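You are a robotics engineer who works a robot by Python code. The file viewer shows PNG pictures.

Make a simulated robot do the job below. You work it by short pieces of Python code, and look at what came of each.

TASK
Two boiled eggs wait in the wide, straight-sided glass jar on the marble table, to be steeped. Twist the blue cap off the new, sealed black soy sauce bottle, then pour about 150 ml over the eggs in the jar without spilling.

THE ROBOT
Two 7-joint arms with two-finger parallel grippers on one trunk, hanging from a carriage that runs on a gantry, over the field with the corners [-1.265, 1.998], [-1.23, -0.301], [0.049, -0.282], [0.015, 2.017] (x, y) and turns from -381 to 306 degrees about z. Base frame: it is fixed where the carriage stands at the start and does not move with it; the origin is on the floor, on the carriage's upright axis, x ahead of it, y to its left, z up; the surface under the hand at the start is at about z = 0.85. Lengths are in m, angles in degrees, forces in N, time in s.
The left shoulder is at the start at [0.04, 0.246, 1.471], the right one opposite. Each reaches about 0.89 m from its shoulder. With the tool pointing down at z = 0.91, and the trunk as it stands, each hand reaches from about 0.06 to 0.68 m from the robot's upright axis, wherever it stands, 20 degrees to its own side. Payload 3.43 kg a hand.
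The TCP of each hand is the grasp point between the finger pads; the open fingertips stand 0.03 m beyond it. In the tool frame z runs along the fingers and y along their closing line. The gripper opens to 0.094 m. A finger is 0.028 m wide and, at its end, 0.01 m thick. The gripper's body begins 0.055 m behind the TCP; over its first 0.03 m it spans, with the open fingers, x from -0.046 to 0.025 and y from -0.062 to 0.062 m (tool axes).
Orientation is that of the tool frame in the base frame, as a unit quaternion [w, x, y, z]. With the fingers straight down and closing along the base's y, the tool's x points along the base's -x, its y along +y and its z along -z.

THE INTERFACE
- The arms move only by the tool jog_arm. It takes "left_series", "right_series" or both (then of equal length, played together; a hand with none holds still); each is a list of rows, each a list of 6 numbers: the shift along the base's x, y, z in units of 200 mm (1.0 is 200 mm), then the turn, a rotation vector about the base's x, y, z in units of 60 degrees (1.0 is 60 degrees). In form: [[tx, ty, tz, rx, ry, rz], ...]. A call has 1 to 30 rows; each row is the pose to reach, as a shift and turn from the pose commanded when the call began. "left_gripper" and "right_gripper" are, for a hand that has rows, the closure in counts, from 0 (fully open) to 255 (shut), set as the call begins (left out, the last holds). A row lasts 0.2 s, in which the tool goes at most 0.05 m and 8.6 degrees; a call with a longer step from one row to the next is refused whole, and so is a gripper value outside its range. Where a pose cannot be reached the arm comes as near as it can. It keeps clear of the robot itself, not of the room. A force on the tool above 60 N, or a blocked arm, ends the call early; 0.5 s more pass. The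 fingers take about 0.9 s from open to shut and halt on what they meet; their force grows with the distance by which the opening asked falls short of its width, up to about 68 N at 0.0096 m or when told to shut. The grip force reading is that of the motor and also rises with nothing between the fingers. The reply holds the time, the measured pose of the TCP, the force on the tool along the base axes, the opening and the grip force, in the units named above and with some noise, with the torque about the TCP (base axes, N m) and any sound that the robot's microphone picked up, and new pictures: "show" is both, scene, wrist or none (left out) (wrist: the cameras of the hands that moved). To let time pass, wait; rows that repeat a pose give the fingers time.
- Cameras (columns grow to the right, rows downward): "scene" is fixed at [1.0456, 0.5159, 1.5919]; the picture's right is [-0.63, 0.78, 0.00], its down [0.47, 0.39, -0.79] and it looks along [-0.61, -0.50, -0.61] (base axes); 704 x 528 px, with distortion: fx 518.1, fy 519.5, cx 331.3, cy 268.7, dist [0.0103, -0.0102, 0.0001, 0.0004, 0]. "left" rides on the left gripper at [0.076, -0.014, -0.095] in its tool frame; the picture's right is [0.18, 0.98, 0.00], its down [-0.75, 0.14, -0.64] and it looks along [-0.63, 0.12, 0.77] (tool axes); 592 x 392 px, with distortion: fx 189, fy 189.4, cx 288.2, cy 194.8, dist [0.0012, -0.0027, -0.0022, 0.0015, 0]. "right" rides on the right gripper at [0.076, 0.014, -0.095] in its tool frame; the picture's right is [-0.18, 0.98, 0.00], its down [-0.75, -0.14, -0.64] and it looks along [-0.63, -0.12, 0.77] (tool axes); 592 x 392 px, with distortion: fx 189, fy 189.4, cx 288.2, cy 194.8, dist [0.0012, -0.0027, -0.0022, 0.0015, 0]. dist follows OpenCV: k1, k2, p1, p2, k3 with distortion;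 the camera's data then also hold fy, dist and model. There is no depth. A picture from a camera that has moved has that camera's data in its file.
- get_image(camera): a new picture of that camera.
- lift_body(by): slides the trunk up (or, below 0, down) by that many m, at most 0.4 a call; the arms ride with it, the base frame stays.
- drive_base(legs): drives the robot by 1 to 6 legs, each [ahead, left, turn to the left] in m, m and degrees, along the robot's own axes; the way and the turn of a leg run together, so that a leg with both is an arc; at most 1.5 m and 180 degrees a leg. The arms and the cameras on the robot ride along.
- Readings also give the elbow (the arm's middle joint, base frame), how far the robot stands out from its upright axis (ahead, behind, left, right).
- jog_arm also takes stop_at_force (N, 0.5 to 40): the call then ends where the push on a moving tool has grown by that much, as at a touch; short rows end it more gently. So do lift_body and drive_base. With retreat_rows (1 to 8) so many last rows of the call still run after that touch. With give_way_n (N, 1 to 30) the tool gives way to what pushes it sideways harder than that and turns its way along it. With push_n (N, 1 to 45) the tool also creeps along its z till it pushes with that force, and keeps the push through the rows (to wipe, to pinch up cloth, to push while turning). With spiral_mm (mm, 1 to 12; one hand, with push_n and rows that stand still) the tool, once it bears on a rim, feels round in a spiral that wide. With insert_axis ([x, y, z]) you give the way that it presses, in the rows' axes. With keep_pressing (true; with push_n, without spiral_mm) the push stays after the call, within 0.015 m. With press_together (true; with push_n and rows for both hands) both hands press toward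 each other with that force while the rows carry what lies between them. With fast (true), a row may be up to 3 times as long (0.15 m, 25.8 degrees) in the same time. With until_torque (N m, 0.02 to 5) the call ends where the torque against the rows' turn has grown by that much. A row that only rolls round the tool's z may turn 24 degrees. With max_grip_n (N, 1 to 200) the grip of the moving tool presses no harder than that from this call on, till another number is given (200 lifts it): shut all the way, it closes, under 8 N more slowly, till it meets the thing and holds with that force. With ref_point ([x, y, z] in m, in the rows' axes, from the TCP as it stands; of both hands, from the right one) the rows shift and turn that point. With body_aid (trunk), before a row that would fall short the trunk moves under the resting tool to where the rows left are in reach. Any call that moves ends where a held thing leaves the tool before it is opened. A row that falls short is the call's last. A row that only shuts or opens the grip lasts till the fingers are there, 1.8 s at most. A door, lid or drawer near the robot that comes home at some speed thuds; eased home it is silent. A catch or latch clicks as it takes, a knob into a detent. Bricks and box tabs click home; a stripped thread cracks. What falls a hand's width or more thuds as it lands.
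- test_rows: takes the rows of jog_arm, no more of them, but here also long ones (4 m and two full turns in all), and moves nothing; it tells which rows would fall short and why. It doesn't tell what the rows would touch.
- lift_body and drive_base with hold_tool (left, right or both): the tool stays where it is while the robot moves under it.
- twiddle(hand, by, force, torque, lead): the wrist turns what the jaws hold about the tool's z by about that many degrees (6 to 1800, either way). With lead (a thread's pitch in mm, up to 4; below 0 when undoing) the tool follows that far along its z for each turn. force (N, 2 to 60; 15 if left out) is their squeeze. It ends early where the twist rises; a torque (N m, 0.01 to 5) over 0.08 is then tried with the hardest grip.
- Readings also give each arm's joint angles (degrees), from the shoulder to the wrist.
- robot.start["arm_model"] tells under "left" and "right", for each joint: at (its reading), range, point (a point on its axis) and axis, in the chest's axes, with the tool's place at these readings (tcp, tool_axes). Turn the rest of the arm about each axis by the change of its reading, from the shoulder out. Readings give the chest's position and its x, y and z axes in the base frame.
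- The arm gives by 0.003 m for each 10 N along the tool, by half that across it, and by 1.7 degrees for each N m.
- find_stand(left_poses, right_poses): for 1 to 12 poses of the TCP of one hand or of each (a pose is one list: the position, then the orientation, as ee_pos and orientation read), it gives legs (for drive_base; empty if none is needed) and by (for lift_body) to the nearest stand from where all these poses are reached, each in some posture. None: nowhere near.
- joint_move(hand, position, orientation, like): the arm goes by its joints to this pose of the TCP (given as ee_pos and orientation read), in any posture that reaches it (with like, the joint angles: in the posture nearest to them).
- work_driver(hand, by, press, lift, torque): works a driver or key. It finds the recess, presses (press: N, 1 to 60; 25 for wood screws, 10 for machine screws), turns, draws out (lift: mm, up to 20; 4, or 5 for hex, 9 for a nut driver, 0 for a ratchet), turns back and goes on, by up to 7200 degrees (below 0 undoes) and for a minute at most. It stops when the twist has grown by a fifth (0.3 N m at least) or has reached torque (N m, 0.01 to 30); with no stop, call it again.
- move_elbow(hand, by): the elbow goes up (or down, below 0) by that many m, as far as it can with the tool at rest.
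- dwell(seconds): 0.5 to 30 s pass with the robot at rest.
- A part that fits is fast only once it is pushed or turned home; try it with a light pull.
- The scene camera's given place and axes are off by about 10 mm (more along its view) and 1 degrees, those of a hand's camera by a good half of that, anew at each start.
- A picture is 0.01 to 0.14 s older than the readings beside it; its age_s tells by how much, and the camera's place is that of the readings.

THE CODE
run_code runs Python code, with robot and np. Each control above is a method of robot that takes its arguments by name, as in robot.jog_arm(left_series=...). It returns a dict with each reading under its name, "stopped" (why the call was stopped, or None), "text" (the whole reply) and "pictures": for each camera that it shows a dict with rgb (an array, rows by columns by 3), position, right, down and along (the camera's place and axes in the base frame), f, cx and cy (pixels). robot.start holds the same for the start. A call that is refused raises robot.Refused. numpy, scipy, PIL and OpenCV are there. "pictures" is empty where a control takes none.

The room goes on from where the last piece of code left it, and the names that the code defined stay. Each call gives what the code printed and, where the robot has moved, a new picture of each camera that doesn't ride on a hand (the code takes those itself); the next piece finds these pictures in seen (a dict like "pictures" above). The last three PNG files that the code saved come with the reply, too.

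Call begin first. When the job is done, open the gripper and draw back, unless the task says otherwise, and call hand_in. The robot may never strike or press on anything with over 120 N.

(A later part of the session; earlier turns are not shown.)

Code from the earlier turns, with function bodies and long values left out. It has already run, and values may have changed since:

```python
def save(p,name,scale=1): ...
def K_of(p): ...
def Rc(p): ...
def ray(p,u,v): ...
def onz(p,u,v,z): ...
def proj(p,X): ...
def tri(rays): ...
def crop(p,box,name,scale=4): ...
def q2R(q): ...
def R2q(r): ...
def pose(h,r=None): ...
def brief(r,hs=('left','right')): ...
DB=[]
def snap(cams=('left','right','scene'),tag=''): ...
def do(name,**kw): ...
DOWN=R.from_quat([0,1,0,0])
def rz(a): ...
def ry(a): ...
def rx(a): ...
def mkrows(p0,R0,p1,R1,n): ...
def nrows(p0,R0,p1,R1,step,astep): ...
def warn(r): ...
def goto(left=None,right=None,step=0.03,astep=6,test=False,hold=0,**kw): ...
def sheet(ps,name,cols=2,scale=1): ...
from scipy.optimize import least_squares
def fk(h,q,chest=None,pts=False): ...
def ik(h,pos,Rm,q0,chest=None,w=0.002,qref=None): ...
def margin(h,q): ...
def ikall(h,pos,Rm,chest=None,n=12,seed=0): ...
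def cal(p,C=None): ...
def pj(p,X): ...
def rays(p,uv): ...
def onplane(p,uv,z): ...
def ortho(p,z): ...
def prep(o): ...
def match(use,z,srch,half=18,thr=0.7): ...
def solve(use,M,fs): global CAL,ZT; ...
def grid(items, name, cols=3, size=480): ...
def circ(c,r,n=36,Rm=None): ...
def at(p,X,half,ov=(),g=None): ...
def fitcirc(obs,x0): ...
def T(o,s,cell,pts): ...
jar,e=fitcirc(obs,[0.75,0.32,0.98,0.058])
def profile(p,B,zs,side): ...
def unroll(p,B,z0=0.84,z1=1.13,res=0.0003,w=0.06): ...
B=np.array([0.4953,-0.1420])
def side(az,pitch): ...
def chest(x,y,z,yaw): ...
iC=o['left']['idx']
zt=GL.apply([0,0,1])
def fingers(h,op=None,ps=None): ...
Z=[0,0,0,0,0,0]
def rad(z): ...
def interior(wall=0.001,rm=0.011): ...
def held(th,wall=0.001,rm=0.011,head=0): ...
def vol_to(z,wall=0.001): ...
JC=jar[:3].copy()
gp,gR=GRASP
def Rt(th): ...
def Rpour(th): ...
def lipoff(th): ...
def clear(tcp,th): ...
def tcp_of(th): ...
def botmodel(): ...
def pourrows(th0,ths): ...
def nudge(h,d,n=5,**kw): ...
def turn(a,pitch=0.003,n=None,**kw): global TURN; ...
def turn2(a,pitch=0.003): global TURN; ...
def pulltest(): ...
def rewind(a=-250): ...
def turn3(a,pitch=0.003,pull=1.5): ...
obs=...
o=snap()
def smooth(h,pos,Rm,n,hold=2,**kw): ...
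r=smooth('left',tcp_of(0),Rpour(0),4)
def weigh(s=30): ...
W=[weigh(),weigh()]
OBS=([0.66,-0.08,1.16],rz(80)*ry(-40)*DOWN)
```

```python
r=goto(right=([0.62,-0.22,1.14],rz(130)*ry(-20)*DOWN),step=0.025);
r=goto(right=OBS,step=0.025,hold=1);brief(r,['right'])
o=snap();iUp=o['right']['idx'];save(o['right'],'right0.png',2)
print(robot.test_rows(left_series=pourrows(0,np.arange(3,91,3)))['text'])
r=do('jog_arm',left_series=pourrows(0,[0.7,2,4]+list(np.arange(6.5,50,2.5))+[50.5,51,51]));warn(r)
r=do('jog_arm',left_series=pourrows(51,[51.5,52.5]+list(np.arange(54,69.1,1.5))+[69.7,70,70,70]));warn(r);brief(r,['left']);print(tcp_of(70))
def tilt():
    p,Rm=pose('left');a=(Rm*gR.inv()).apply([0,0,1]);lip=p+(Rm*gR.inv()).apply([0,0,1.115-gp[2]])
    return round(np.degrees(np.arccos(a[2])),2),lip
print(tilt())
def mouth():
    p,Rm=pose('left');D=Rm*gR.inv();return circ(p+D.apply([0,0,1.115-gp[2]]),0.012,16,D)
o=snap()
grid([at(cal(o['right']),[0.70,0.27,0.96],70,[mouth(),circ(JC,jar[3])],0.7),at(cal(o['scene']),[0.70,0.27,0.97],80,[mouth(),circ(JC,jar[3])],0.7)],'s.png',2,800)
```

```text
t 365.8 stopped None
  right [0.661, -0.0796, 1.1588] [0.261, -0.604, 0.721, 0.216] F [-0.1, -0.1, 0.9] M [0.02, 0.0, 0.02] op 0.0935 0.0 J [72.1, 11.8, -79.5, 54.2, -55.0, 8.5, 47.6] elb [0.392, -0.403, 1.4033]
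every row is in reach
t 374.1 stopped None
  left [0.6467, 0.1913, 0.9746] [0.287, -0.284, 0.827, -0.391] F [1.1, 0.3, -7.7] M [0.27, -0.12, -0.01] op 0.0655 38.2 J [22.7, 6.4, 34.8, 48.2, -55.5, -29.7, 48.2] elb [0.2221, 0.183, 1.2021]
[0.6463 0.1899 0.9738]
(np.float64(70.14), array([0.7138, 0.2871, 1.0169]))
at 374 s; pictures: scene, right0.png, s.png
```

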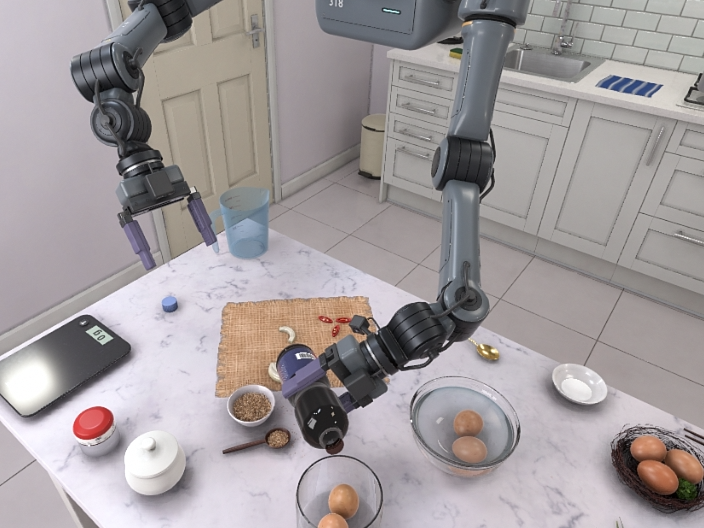

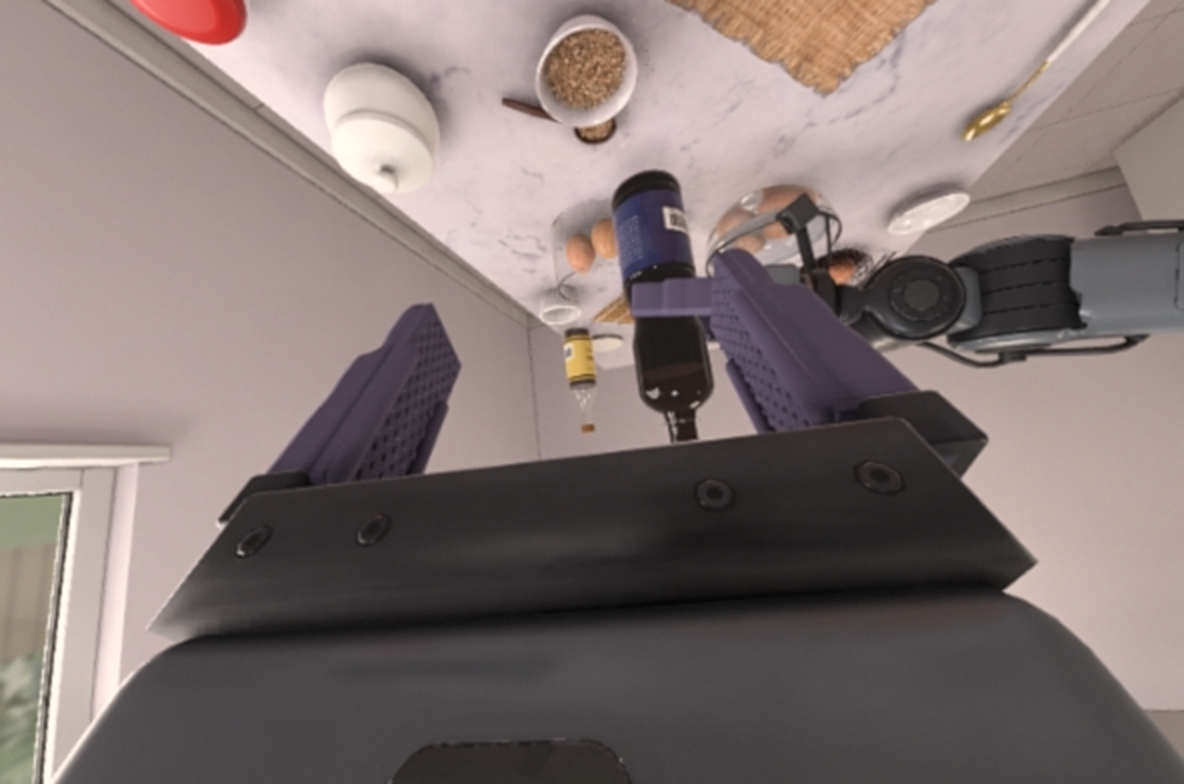

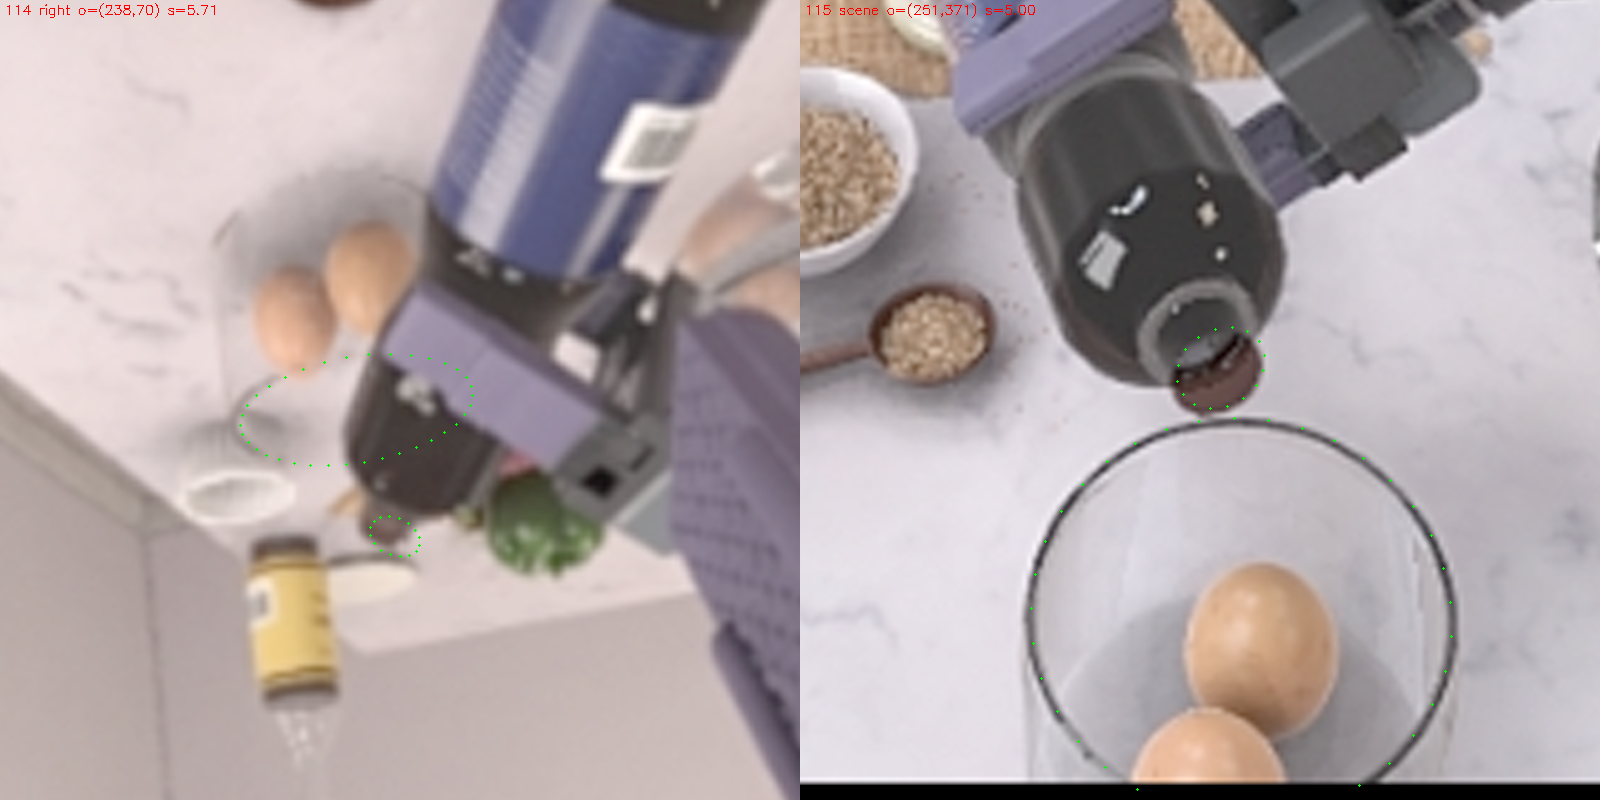

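```python
TH=70.
FR=[]
def tiltto(ths,show='scene'):
    global TH
    r=do('jog_arm',left_series=pourrows(TH,ths),show=show);TH=ths[-1]
    if r['stopped']: print('STOP',r['stopped'])
    warn(r)
    if 'scene' in r['pictures']:
        p=dict(r['pictures']['scene']);p['cam']='scene';p['idx']=f"t{r['clock']} th{tilt()[0]}";FR.append(p)
    print(r['clock'],TH,tilt(),r.get('left_mean force'),r['left_moment'])
    return r
r=tiltto([71,72.5,74,75.5,77,78.5,80,81,81])
for i in range(3):
    r=tiltto([81]*4)
    if -r['left_mean force'][2]<7.0: break
r=tiltto([79,76.5,74,72,71,71])
w=weigh(20);print('weight',w,'out g',(7.84-w)/9.81*1000)
o=snap();FR.append(o['scene'])
grid([(p,338,470,58,[],0.8) for p in FR],'s.png',3,520)
```

```text
376.9 81 (np.float64(81.18), array([0.7155, 0.2894, 0.9973])) None [0.22, -0.18, 0.01]
377.9 81 (np.float64(81.04), array([0.7154, 0.289 , 0.9975])) [-0.12, 0.0, -7.27] [0.24, -0.17, 0.02]
378.9 81 (np.float64(81.04), array([0.7155, 0.289 , 0.9976])) [0.16, 0.2, -7.16] [0.23, -0.15, -0.01]
379.9 81 (np.float64(81.04), array([0.7155, 0.2891, 0.9976])) [0.05, -0.06, -7.29] [0.2, -0.16, -0.01]
382.1 71 (np.float64(71.17), array([0.7147, 0.2875, 1.0127])) None [0.25, -0.14, 0.0]
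weight 7.1 out g 75.43323139653417
at 402 s; pictures: scene, s.png
```

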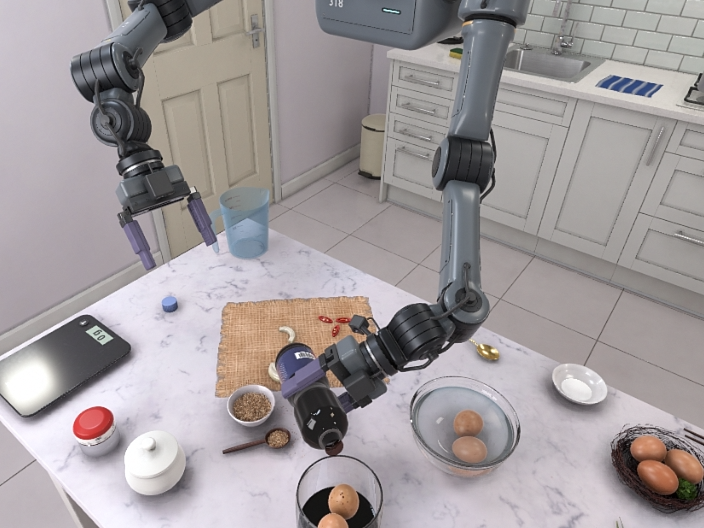

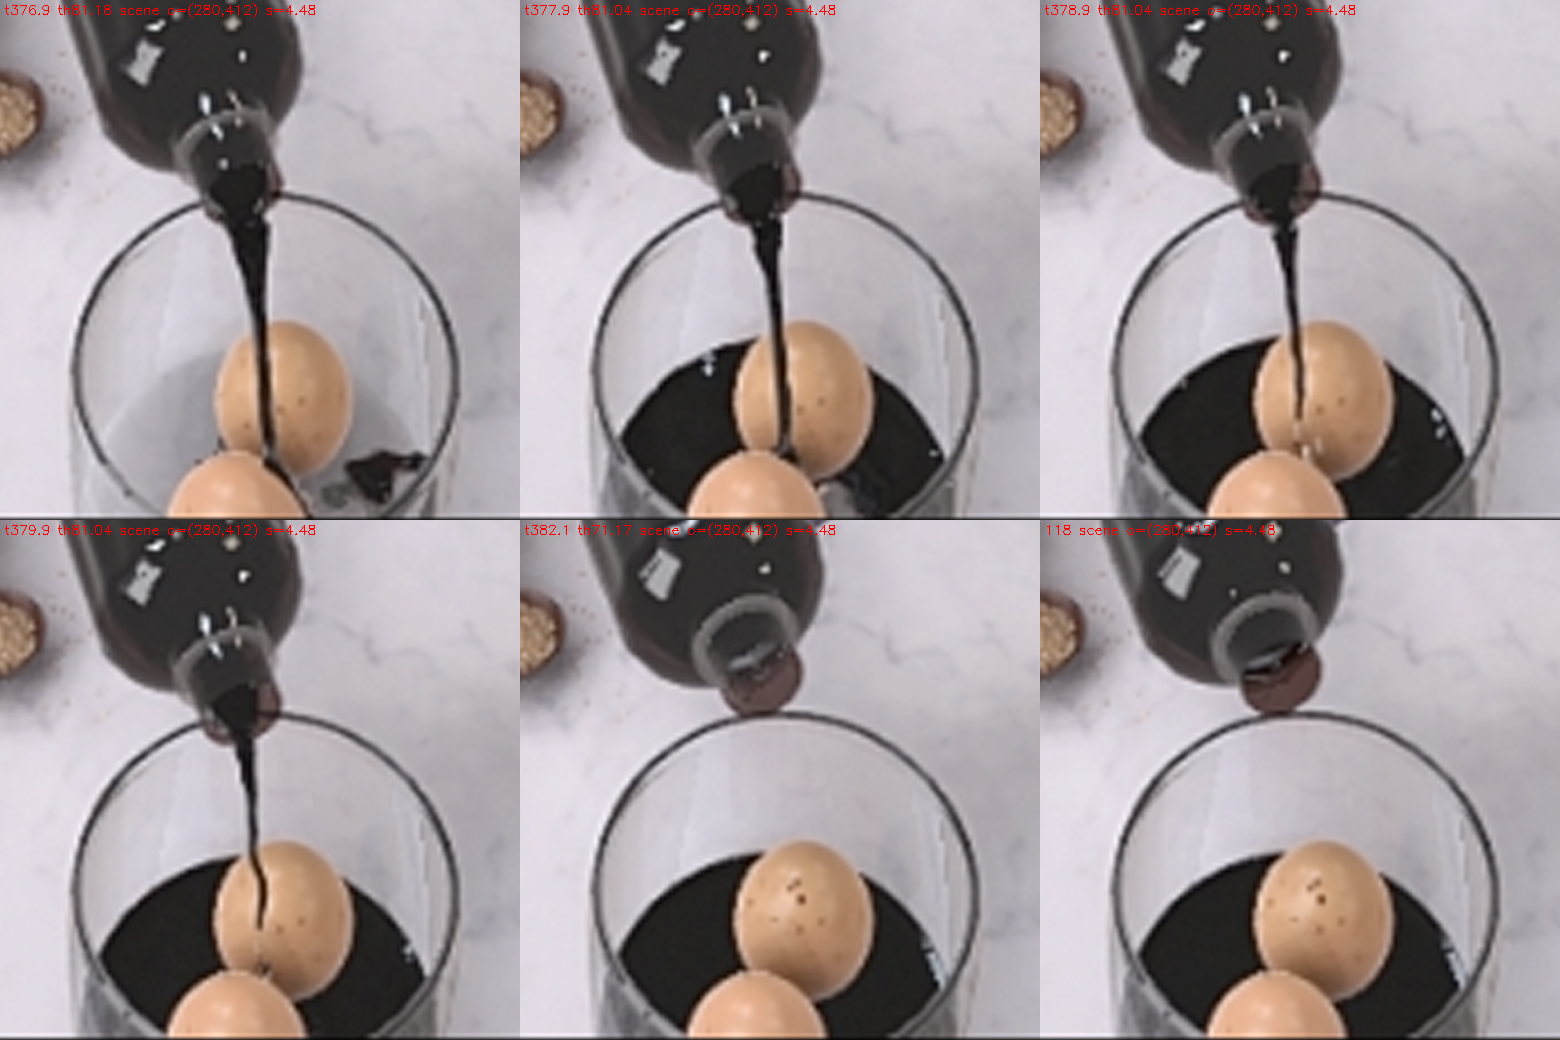

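```python
from scipy.interpolate import RegularGridInterpolator
from scipy.optimize import brentq
Xg,Zg,w_=interior(0.001);V0=vol_to(1.0475,0.001)
ths=np.arange(68,90.1,0.5);hs=np.arange(0,0.0251,0.0005)
TAB=[]
for th in ths:
    t=np.radians(th);h=((Zg-1.115)*np.cos(t)-(Xg-0.011)*np.sin(t)).ravel();k=np.argsort(h);cs=np.cumsum(w_.ravel()[k])
    TAB.append(np.interp(hs,h[k],cs))
TAB=np.array(TAB);FT=RegularGridInterpolator((ths,),TAB)
def sim(sched,out0,C,dth=0,ex=2):
    ts,th=np.array(sched).T;V=V0-out0
    for t in np.arange(0,ts[-1],0.02):
        a=np.interp(t,ts,th)+dth;h=np.interp(V,FT([a])[0],hs);V-=C*(h/0.008)**ex*0.02
    return V0-V
s1=[(0,70),(0.2,71),(1.4,80),(1.6,81),(5.5,81),(5.7,79),(5.9,76.5),(6.5,71)]
for rho in (1.0,1.17):
  for dth,ex in ((0,2),(-0.4,2),(0,1.5),(0.3,2)):
    o1_=75.4/rho
    C=brentq(lambda C:sim(s1,0,C,dth,ex)-o1_,1,900)
    print(rho,dth,ex,round(C,1),[(a,round(sim([(0,71),(1.0,78.5),(2.0,a),(5.9,a),(6.1,a-2),(6.3,a-4.5),(6.9,73)],o1_,C,dth,ex)*rho)) for a in (82.5,83,83.3,83.6,84)])
```

```text
1.0 0 2 85.0 [(82.5, 125), (83, 140), (83.3, 150), (83.6, 160), (84, 174)]
1.0 -0.4 2 200.9 [(82.5, 123), (83, 140), (83.3, 150), (83.6, 161), (84, 175)]
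1.0 0 1.5 53.2 [(82.5, 126), (83, 141), (83.3, 150), (83.6, 159), (84, 172)]
1.0 0.3 2 55.7 [(82.5, 126), (83, 141), (83.3, 150), (83.6, 160), (84, 173)]
1.17 0 2 48.3 [(82.5, 132), (83, 149), (83.3, 159), (83.6, 170), (84, 185)]
1.17 -0.4 2 82.8 [(82.5, 130), (83, 148), (83.3, 159), (83.6, 170), (84, 186)]
1.17 0 1.5 34.5 [(82.5, 134), (83, 149), (83.3, 158), (83.6, 168), (84, 181)]
1.17 0.3 2 35.0 [(82.5, 134), (83, 149), (83.3, 159), (83.6, 170), (84, 184)]
at 402 s; pictures: none, as the robot has not moved
```

```python
FR=[]
A=83.6
r=tiltto([72.5,74,75.5,77,78.5,80,81.2,82.2,83,A,A])
for i in range(3):
    r=tiltto([A]*4)
    if -r['left_mean force'][2]<5.85: break
r=tiltto([82,79.5,77,74.5,73,73])
ws=[weigh(30),weigh(30)];w=np.mean(ws);print('weight',ws,'out g',(7.84-w)/9.81*1000)
o=snap();FR.append(o['scene'])
grid([(p,338,470,58,[],0.8) for p in FR],'s.png',3,520)
```

```text
404.6 83.6 (np.float64(83.69), array([0.7157, 0.2899, 0.9939])) None [0.21, -0.13, 0.03]
405.6 83.6 (np.float64(83.69), array([0.716 , 0.2902, 0.9941])) [0.06, -0.11, -6.98] [0.22, -0.15, 0.0]
406.6 83.6 (np.float64(83.69), array([0.716 , 0.2901, 0.9941])) [-0.02, 0.25, -6.41] [0.17, -0.11, -0.03]
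407.6 83.6 (np.float64(83.69), array([0.716 , 0.2902, 0.9942])) [-0.08, 0.03, -6.4] [0.13, -0.14, -0.02]
409.3 73 (np.float64(73.06), array([0.7135, 0.2886, 1.0078])) None [0.23, -0.18, -0.05]
weight [6.24, 6.26] out g 162.0795107033639
at 469 s; pictures: scene, s.png
```

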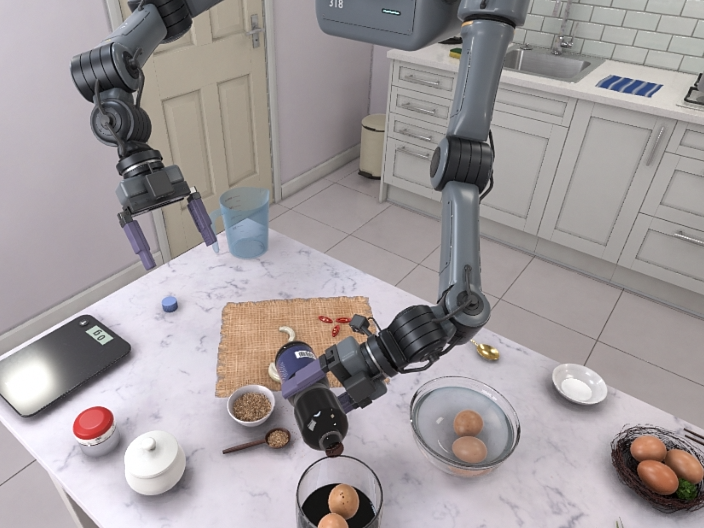

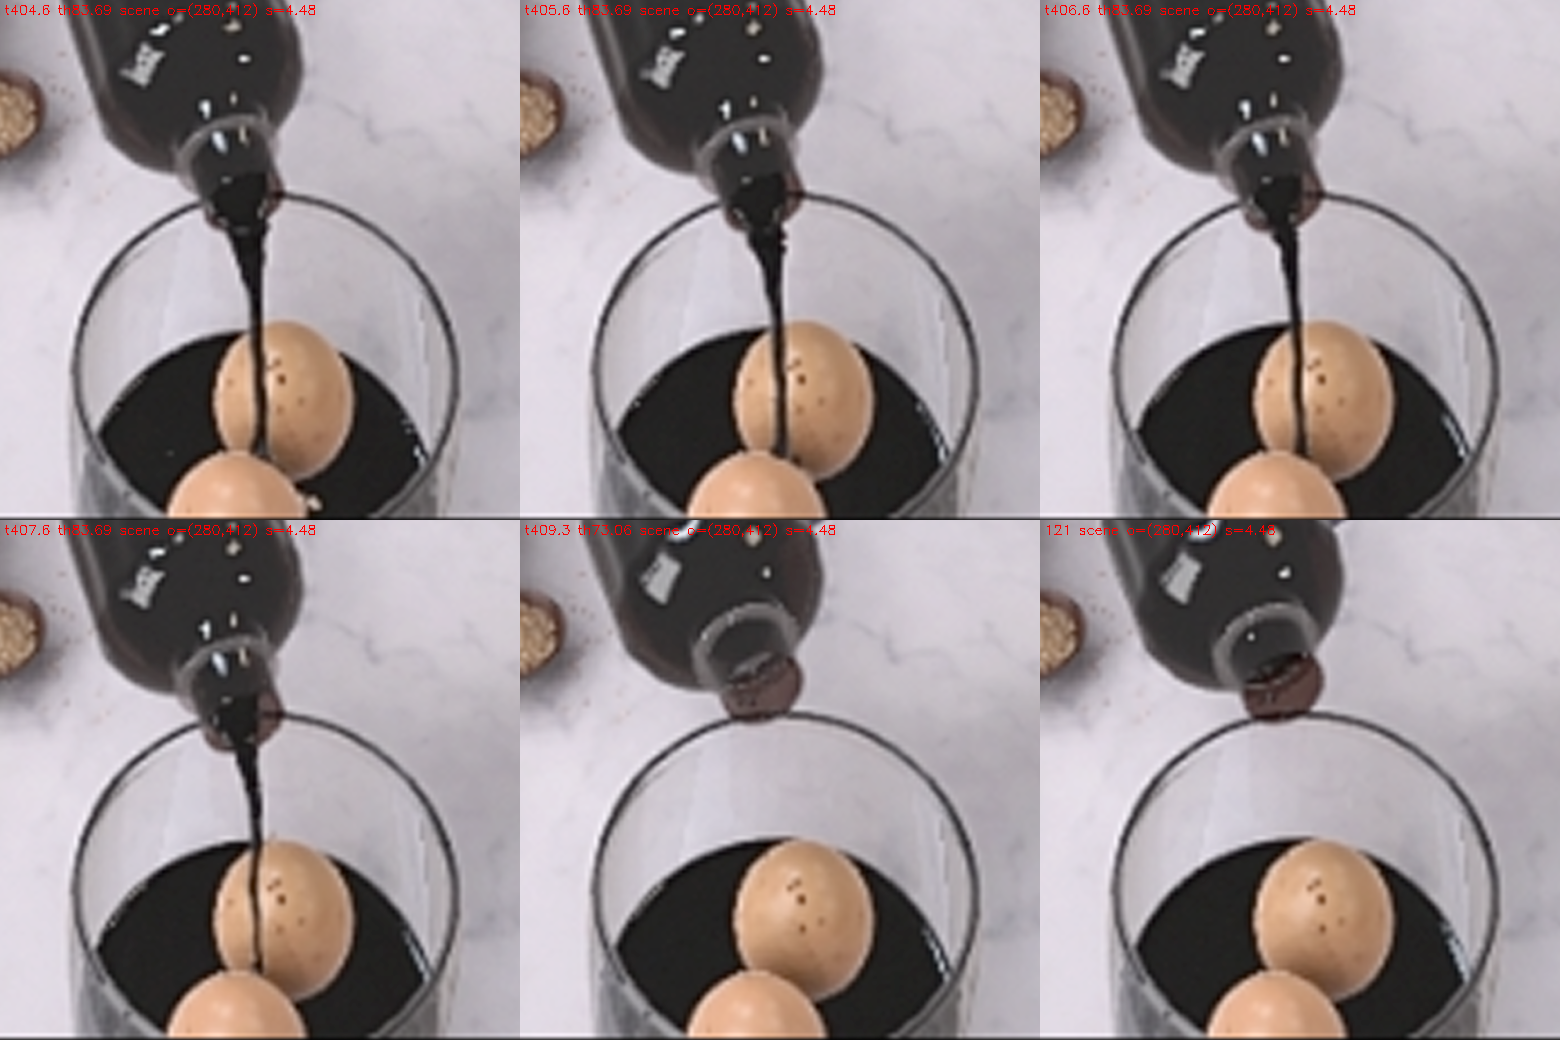

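```python
r=tiltto([72,70]+list(np.arange(67,3,-3))+[2,0.7,0,0],show='none')
r=do('dwell',seconds=6)
o=snap();pl=cal(o['left'])
def lev(z):
    p,Rm=pose('left');D=Rm*gR.inv();return circ(p+D.apply([0,0,z-gp[2]]),rad(z),20,D)
print([(z,round(V0-vol_to(z))) for z in np.arange(0.992,1.012,0.002)])
grid([(pl,280,200,70,[],0.5),(pl,280,200,70,[lev(1.0),lev(1.01)],0.5)],'s.png',2,800)
save(o['right'],'right.png',2)
```

```text
475.0 0 (np.float64(0.33), array([0.6428, 0.1837, 1.1773])) None [0.02, 0.04, 0.03]
[(np.float64(0.992), 172), (np.float64(0.994), 168), (np.float64(0.996), 163), (np.float64(0.998), 158), (np.float64(1.0), 153), (np.float64(1.002), 147), (np.float64(1.004), 142), (np.float64(1.006), 136), (np.float64(1.008), 130), (np.float64(1.01), 124), (np.float64(1.012), 118)]
at 481 s; pictures: scene, s.png, right.png
```

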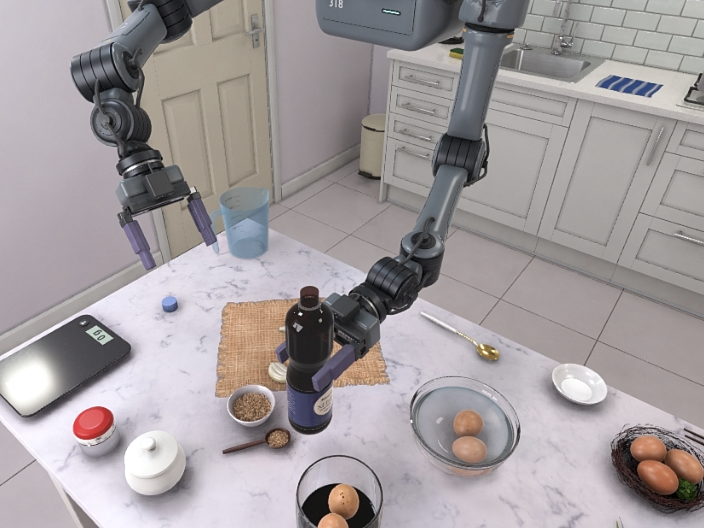

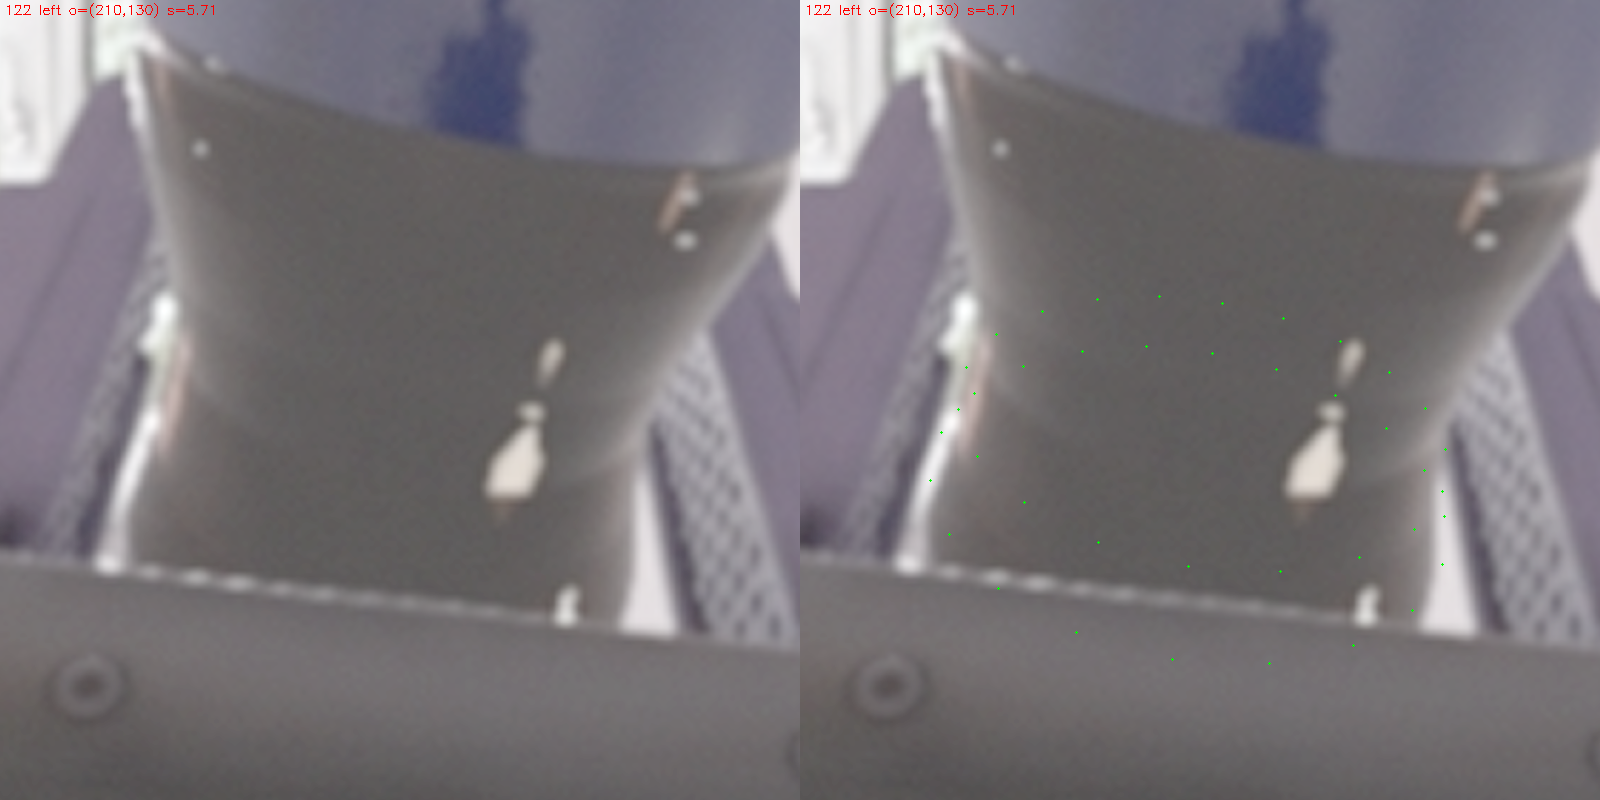

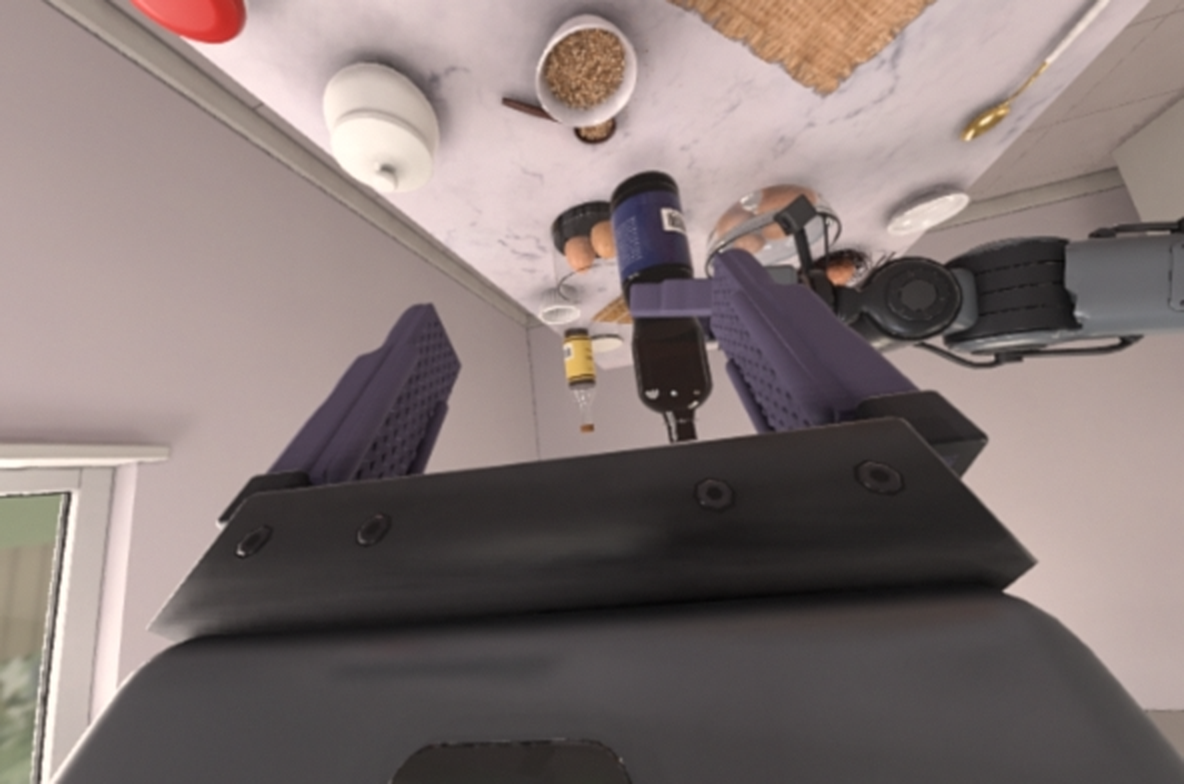

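```python
r=goto(right=([0.60,-0.33,1.14],rz(90)*ry(-15)*DOWN),step=0.025);brief(r,['right'])
r=smooth('left',tcp_of(0)+[0,0,0.015],Rpour(0),4,0)
r=smooth('left',gp+[0.005,0.01,0.06],gR,27);
r=smooth('left',gp+[0,0,0.008],gR,8);brief(r,['left'])
def setdown():
    r=smooth('left',gp+[0,0,0.003],gR,3,4);print(r['left_ee_pos'],r['left_mean force'])
    for i in range(10):
        if r['left_mean force'][2]>-2: break
        r=nudge('left',[0,0,-0.0008]);print(r['left_ee_pos'],r['left_mean force'])
    brief(r,['left'])
setdown()
```

```text
t 483.7 stopped None
  right [0.6, -0.3288, 1.1411] [0.093, -0.7, 0.701, 0.094] F [-0.4, 0.2, 0.6] M [0.0, 0.02, -0.01] op 0.0935 0.1 J [79.7, 36.6, -90.9, 74.3, -71.9, 6.1, 37.5] elb [0.3584, -0.5396, 1.4471]
t 493.2 stopped None
  left [0.4971, -0.1396, 0.9989] [0.602, 0.264, 0.721, -0.219] F [-1.0, 0.5, -6.1] M [0.02, -0.02, 0.01] op 0.0652 36.5 J [-10.4, -8.9, -6.5, 80.7, -31.9, 0.0, -18.7] elb [0.0424, 0.0709, 1.1679]
[0.4955, -0.1434, 0.9948] [0.06, 0.08, -6.03]
[0.4952, -0.142, 0.9917] [0.05, -0.15, -6.23]
[0.496, -0.1403, 0.9907] [-0.07, 0.19, -6.58]
[0.4959, -0.1433, 0.9913] [0.21, -0.15, -5.96]
[0.4957, -0.1433, 0.9909] [0.05, 0.0, -3.34]
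[0.4957, -0.1433, 0.9909] [-0.46, 0.27, -0.17]
t 500.2 stopped None
  left [0.4957, -0.1433, 0.9909] [0.602, 0.263, 0.722, -0.218] F [0.2, -0.4, 0.4] M [0.01, 0.08, 0.03] op 0.0652 36.6 J [-9.9, -8.8, -6.6, 78.7, -31.7, 1.3, -19.3] elb [0.0429, 0.0735, 1.1645]
at 500 s; pictures: scene
```

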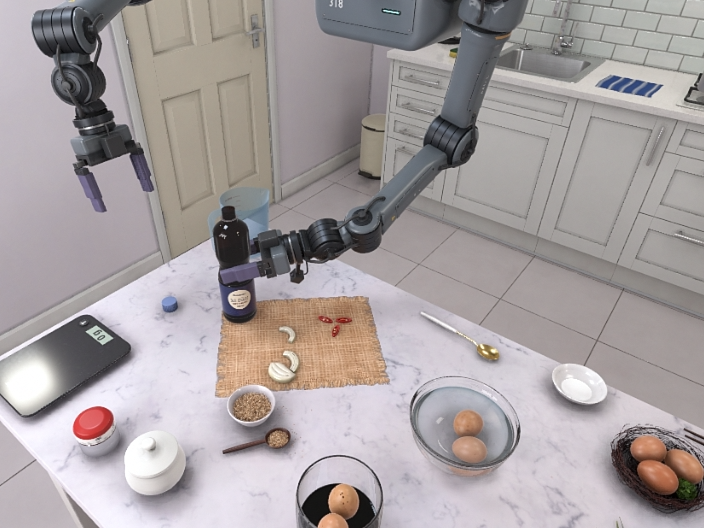

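```python
PL=pose('left');B2=PL[0][:2].copy()
r=do('jog_arm',left_series=[Z]*6,left_gripper=0);warn(r);brief(r,['left'])
r=smooth('left',PL[0]-zt*0.11,gR,10);brief(r,['left'])
r=goto(left=([0.41,-0.07,1.047],side(-40,22)),hold=2);brief(r,['left'])
o=snap();iE=o['left']['idx']
r=goto(left=([0.41,-0.07,1.09],side(-40,22)),hold=2);brief(r,['left'])
o=snap();iF=o['left']['idx']
sheet([{'rgb':unroll(cal(DB[iC]),B)}]+[{'rgb':unroll(cal(DB[i]),B2)} for i in (iE,iF)],'s.png',3)
for i,b in ((iC,B),(iE,B2),(iF,B2)):
    im=unroll(cal(DB[i]),b).astype(float);zs_=np.arange(1.13,0.84,-0.0003)
    red=(im[:,160:230,0]-im[:,160:230,2]).mean(1)
    print(i,cal(DB[i])['position'],[(round(z,4),round(v,1)) for z,v in zip(zs_[::4],red[::4]) if (1.038<z<1.056 if i==iC else 0.995<z<1.02)])
```

```text
t 502.4 stopped None
  left [0.4956, -0.1432, 0.9911] [0.603, 0.262, 0.722, -0.217] F [0.1, 0.5, 0.2] M [0.0, -0.03, -0.02] op 0.0938 0.1 J [-10.0, -8.8, -6.6, 78.9, -31.6, 1.2, -19.3] elb [0.0408, 0.0695, 1.1674]
t 504.9 stopped None
  left [0.4135, -0.0729, 1.0098] [0.605, 0.266, 0.717, -0.221] F [0.1, -0.3, -0.1] M [0.03, -0.03, 0.01] op 0.0938 0.1 J [-24.7, -2.0, -2.9, 95.9, -37.4, 3.1, -14.2] elb [-0.0435, 0.1143, 1.1784]
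t 506.0 stopped None
  left [0.4105, -0.0691, 1.0465] [0.525, 0.285, 0.779, -0.191] F [0.2, 0.9, 1.0] M [0.01, -0.03, 0.04] op 0.0938 0.1 J [-28.3, -3.8, -3.5, 110.7, -35.4, -19.1, -9.1] elb [-0.0607, 0.1004, 1.1876]
t 506.9 stopped None
  left [0.4109, -0.0692, 1.0904] [0.525, 0.284, 0.779, -0.192] F [0.2, 0.5, 0.7] M [-0.02, 0.01, 0.01] op 0.0938 0.1 J [-29.3, -3.5, -4.0, 118.6, -36.5, -24.7, -4.7] elb [-0.0685, 0.1067, 1.1927]
42 [ 0.3114 -0.0004  1.0528] [(np.float64(1.0556), np.float64(13.0)), (np.float64(1.0544), np.float64(12.7)), (np.float64(1.0532), np.float64(12.5)), (np.float64(1.052), np.float64(12.6)), (np.float64(1.0508), np.float64(12.6)), (np.float64(1.0496), np.float64(12.2)), (np.float64(1.0484), np.float64(10.2)), (np.float64(1.0472), np.float64(8.5)), (np.float64(1.046), np.float64(6.3)), (np.float64(1.0448), np.float64(4.7)), (np.float64(1.0436), np.float64(3.8)), (np.float64(1.0424), np.float64(2.9)), (np.float64(1.0412), np.float64(2.7)), (np.float64(1.04), np.float64(3.2)), (np.float64(1.0388), np.float64(3.2))]
125 [ 0.3109 -0.0025  1.0084] [(np.float64(1.0196), np.float64(13.7)), (np.float64(1.0184), np.float64(14.0)), (np.float64(1.0172), np.float64(14.3)), (np.float64(1.016), np.float64(14.0)), (np.float64(1.0148), np.float64(13.7)), (np.float64(1.0136), np.float64(13.6)), (np.float64(1.0124), np.float64(13.7)), (np.float64(1.0112), np.float64(13.5)), (np.float64(1.01), np.float64(13.2)), (np.float64(1.0088), np.float64(12.5)), (np.float64(1.0076), np.float64(11.1)), (np.float64(1.0064), np.float64(8.3)), (np.float64(1.0052), np.float64(5.8)), (np.float64(1.004), np.float64(3.8)), (np.float64(1.0028), np.float64(3.3)), (np.float64(1.0016), np.float64(2.7)), (np.float64(1.0004), np.float64(3.0)), (np.float64(0.9992), np.float64(2.9)), (np.float64(0.998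), np.float64(2.6)), (np.float64(0.9968), np.float64(3.0)), (np.float64(0.9956), np.float64(3.3))]
128 [ 0.3104 -0.0015  1.0506] [(np.float64(1.0196), np.float64(10.2)), (np.float64(1.0184), np.float64(10.3)), (np.float64(1.0172), np.float64(10.5)), (np.float64(1.016), np.float64(10.3)), (np.float64(1.0148), np.float64(9.7)), (np.float64(1.0136), np.float64(10.0)), (np.float64(1.0124), np.float64(10.4)), (np.float64(1.0112), np.float64(10.4)), (np.float64(1.01), np.float64(11.9)), (np.float64(1.0088), np.float64(13.7)), (np.float64(1.0076), np.float64(14.8)), (np.float64(1.0064), np.float64(15.3)), (np.float64(1.0052), np.float64(15.0)), (np.float64(1.004), np.float64(15.3)), (np.float64(1.0028), np.float64(15.2)), (np.float64(1.0016), np.float64(13.7)), (np.float64(1.0004), np.float64(12.5)), (np.float64(0.9992), np.float64(10.4)), (np.float64(0.998), np.float64(8.0)), (np.float64(0.9968), np.float64(4.7)), (np.float64(0.9956), np.float64(2.9))]
at 507 s; pictures: scene, s.png
```

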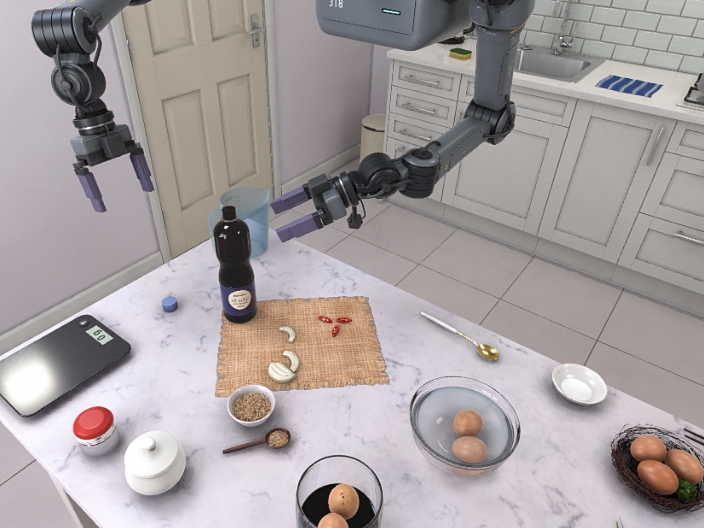

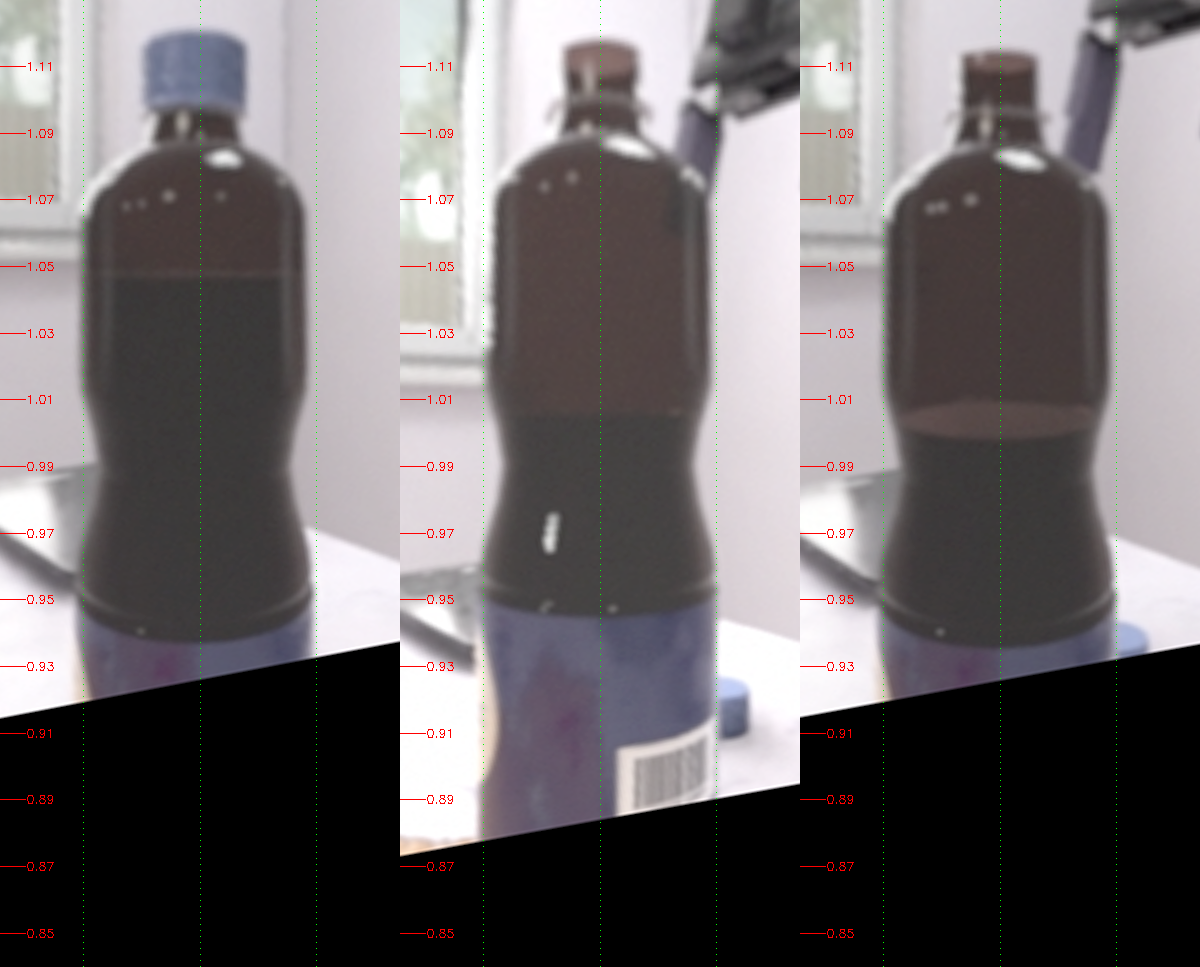

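```python
r=goto(left=(PL[0]-zt*0.10,gR),step=0.02,hold=1)
G2=np.r_[B2,gp[2]]
r=goto(left=(G2,gR),step=0.015,hold=2,stop_at_force=6)
r=goto(left=(G2,gR),hold=3);brief(r,['left'])
r=do('jog_arm',left_series=[Z]*10,left_gripper=255,max_grip_n=45);warn(r);brief(r,['left']);print(r['left_mean force'])
gp_old,gR_old=gp.copy(),gR
gp,gR=pose('left');print(gp-gp_old,(gR*gR_old.inv()).as_rotvec(degrees=True))
o=snap()
grid([(cal(DB[51]),290,196,196,[],0.7),(cal(o['left']),290,196,196,[],0.7)],'s.png',2,700)
s2=[(0,71),(1.2,80),(1.4,81.2),(1.6,82.2),(1.8,83),(2.0,83.69),(5.6,83.69),(5.8,82),(6.0,79.5),(6.6,73)]
s1=[(0,70),(0.2,71),(1.4,80),(1.6,81.1),(5.2,81.04),(5.4,79),(5.6,76.5),(6.3,71)]
for ex in (1.5,2):
    s=least_squares(lambda x:[sim(s1,0,x[0],x[1],ex)-64.4,sim(s2,64.4,x[0],x[1],ex)-138.5],[40,0],x_scale=[10,0.2],diff_step=None);print(ex,s.x,s.fun)
    for A in (83.7,84):
        print(A,[(T_,round(sim([(0,73),(1.2,81),(1.4,82.2),(1.6,83.2),(1.8,A),(1.8+T_,A),(2.0+T_,82),(2.2+T_,79.5),(2.8+T_,73)],138.5,*s.x,ex),1)) for T_ in (0.4,0.8,1.2,1.6,2.0)])
```

```text
t 513.9 stopped None
  left [0.4969, -0.1413, 0.9904] [0.602, 0.265, 0.72, -0.22] F [-0.4, -0.3, -0.8] M [0.03, -0.02, -0.02] op 0.0938 0.1 J [-9.4, -8.0, -7.2, 78.2, -31.5, 2.0, -18.7] elb [0.0455, 0.0766, 1.1653]
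t 517.5 stopped None
  left [0.4968, -0.1417, 0.9907] [0.602, 0.265, 0.72, -0.222] F [-0.8, -0.7, 0.0] M [-0.02, 0.01, -0.03] op 0.0655 37.6 J [-9.4, -8.1, -7.2, 78.3, -31.6, 1.9, -18.5] elb [0.0455, 0.0766, 1.1653]
[-0.27, -0.3, 0.53]
[ 0.0003 -0.001   0.0001] [-0.1482  0.1482 -0.3149]
1.5 [25.5904  0.31  ] [-2.8067  2.1815]
83.7 [(0.4, np.float64(145.4)), (0.8, np.float64(148.8)), (1.2, np.float64(151.9)), (1.6, np.float64(154.8)), (2.0, np.float64(157.4))]
84 [(0.4, np.float64(146.8)), (0.8, np.float64(151.1)), (1.2, np.float64(154.9)), (1.6, np.float64(158.5)), (2.0, np.float64(161.7))]
2 [30.3981  0.31  ] [-3.8134  2.9548]
83.7 [(0.4, np.float64(144.2)), (0.8, np.float64(147.2)), (1.2, np.float64(149.9)), (1.6, np.float64(152.3)), (2.0, np.float64(154.6))]
84 [(0.4, np.float64(145.8)), (0.8, np.float64(149.8)), (1.2, np.float64(153.3)), (1.6, np.float64(156.4)), (2.0, np.float64(159.3))]
at 518 s; pictures: scene, s.png
```

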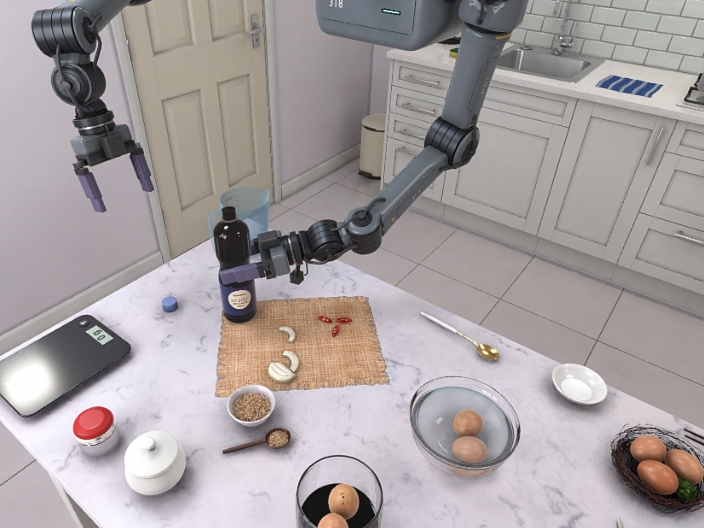

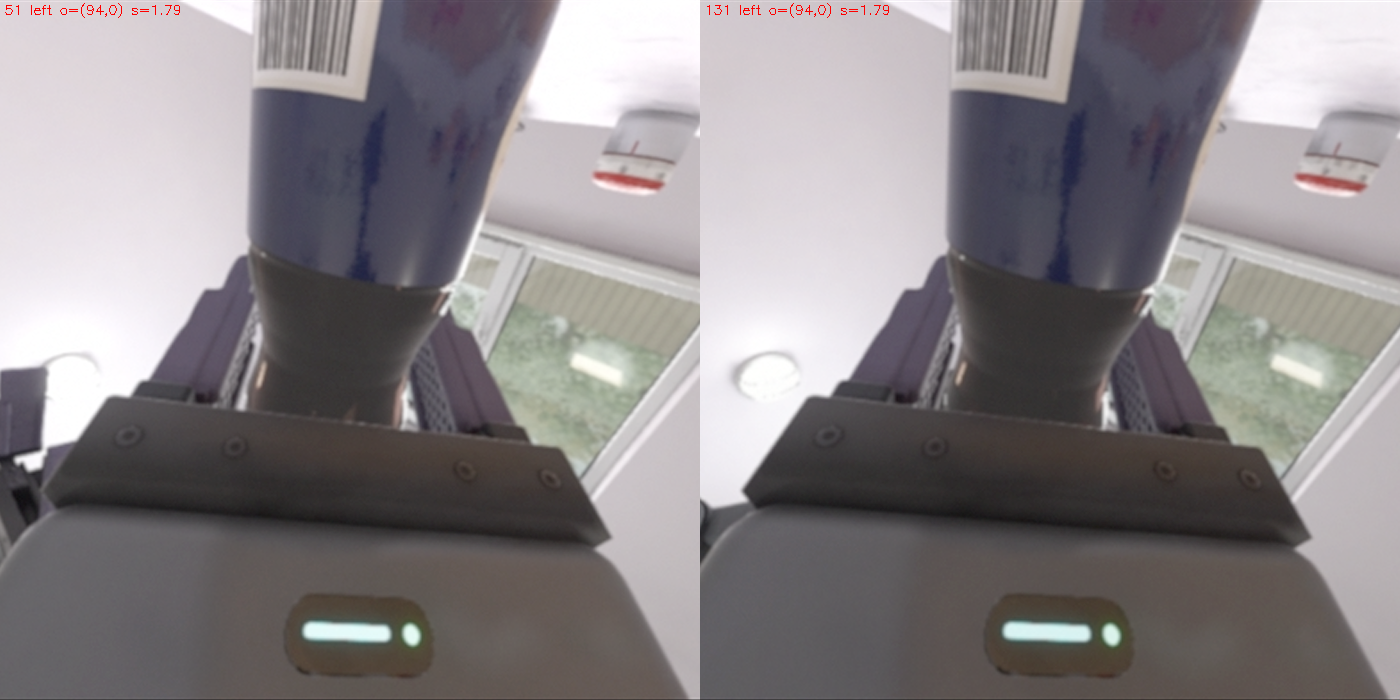

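```python
r=smooth('left',gp+[0.0,0.0,0.075],gR,12,0)
r=smooth('left',tcp_of(0)+[0,0,0.015],Rpour(0),27);
r=smooth('left',tcp_of(0),Rpour(0),4);brief(r,['left']);print(tcp_of(0))
TH=0;FR=[]
r=tiltto([0.7,2,4]+list(np.arange(6.5,50,2.5))+[50.5,51,51],show='none')
r=tiltto([51.5,52.5]+list(np.arange(54,72.1,1.5))+[72.7,73,73,73],show='none');print(pose('left')[0],tcp_of(73))
wb=weigh(30);print(wb)
o=snap()
grid([at(cal(o['scene']),[0.70,0.27,0.97],80,[mouth(),circ(JC,jar[3])],0.7)],'s.png',1,800)
```

```text
t 527.4 stopped None
  left [0.6393, 0.1842, 1.0538] [0.641, 0.033, 0.766, -0.03] F [-0.2, 0.2, -5.3] M [0.0, 0.01, 0.01] op 0.0655 37.7 J [2.0, -0.9, 16.4, 81.1, -21.0, -3.8, -3.8] elb [0.1132, 0.1302, 1.1634]
[0.6411 0.1825 1.0536]
532.3 51 (np.float64(50.58), array([0.7015, 0.2739, 1.0907])) None [0.23, -0.16, -0.01]
536.2 73 (np.float64(72.84), array([0.7117, 0.2883, 1.0082])) [-0.11, 0.19, -5.96] [0.26, -0.16, 0.03]
[0.6443 0.1905 0.9715] [0.6455 0.1887 0.9707]
6.29
at 566 s; pictures: scene, s.png
```

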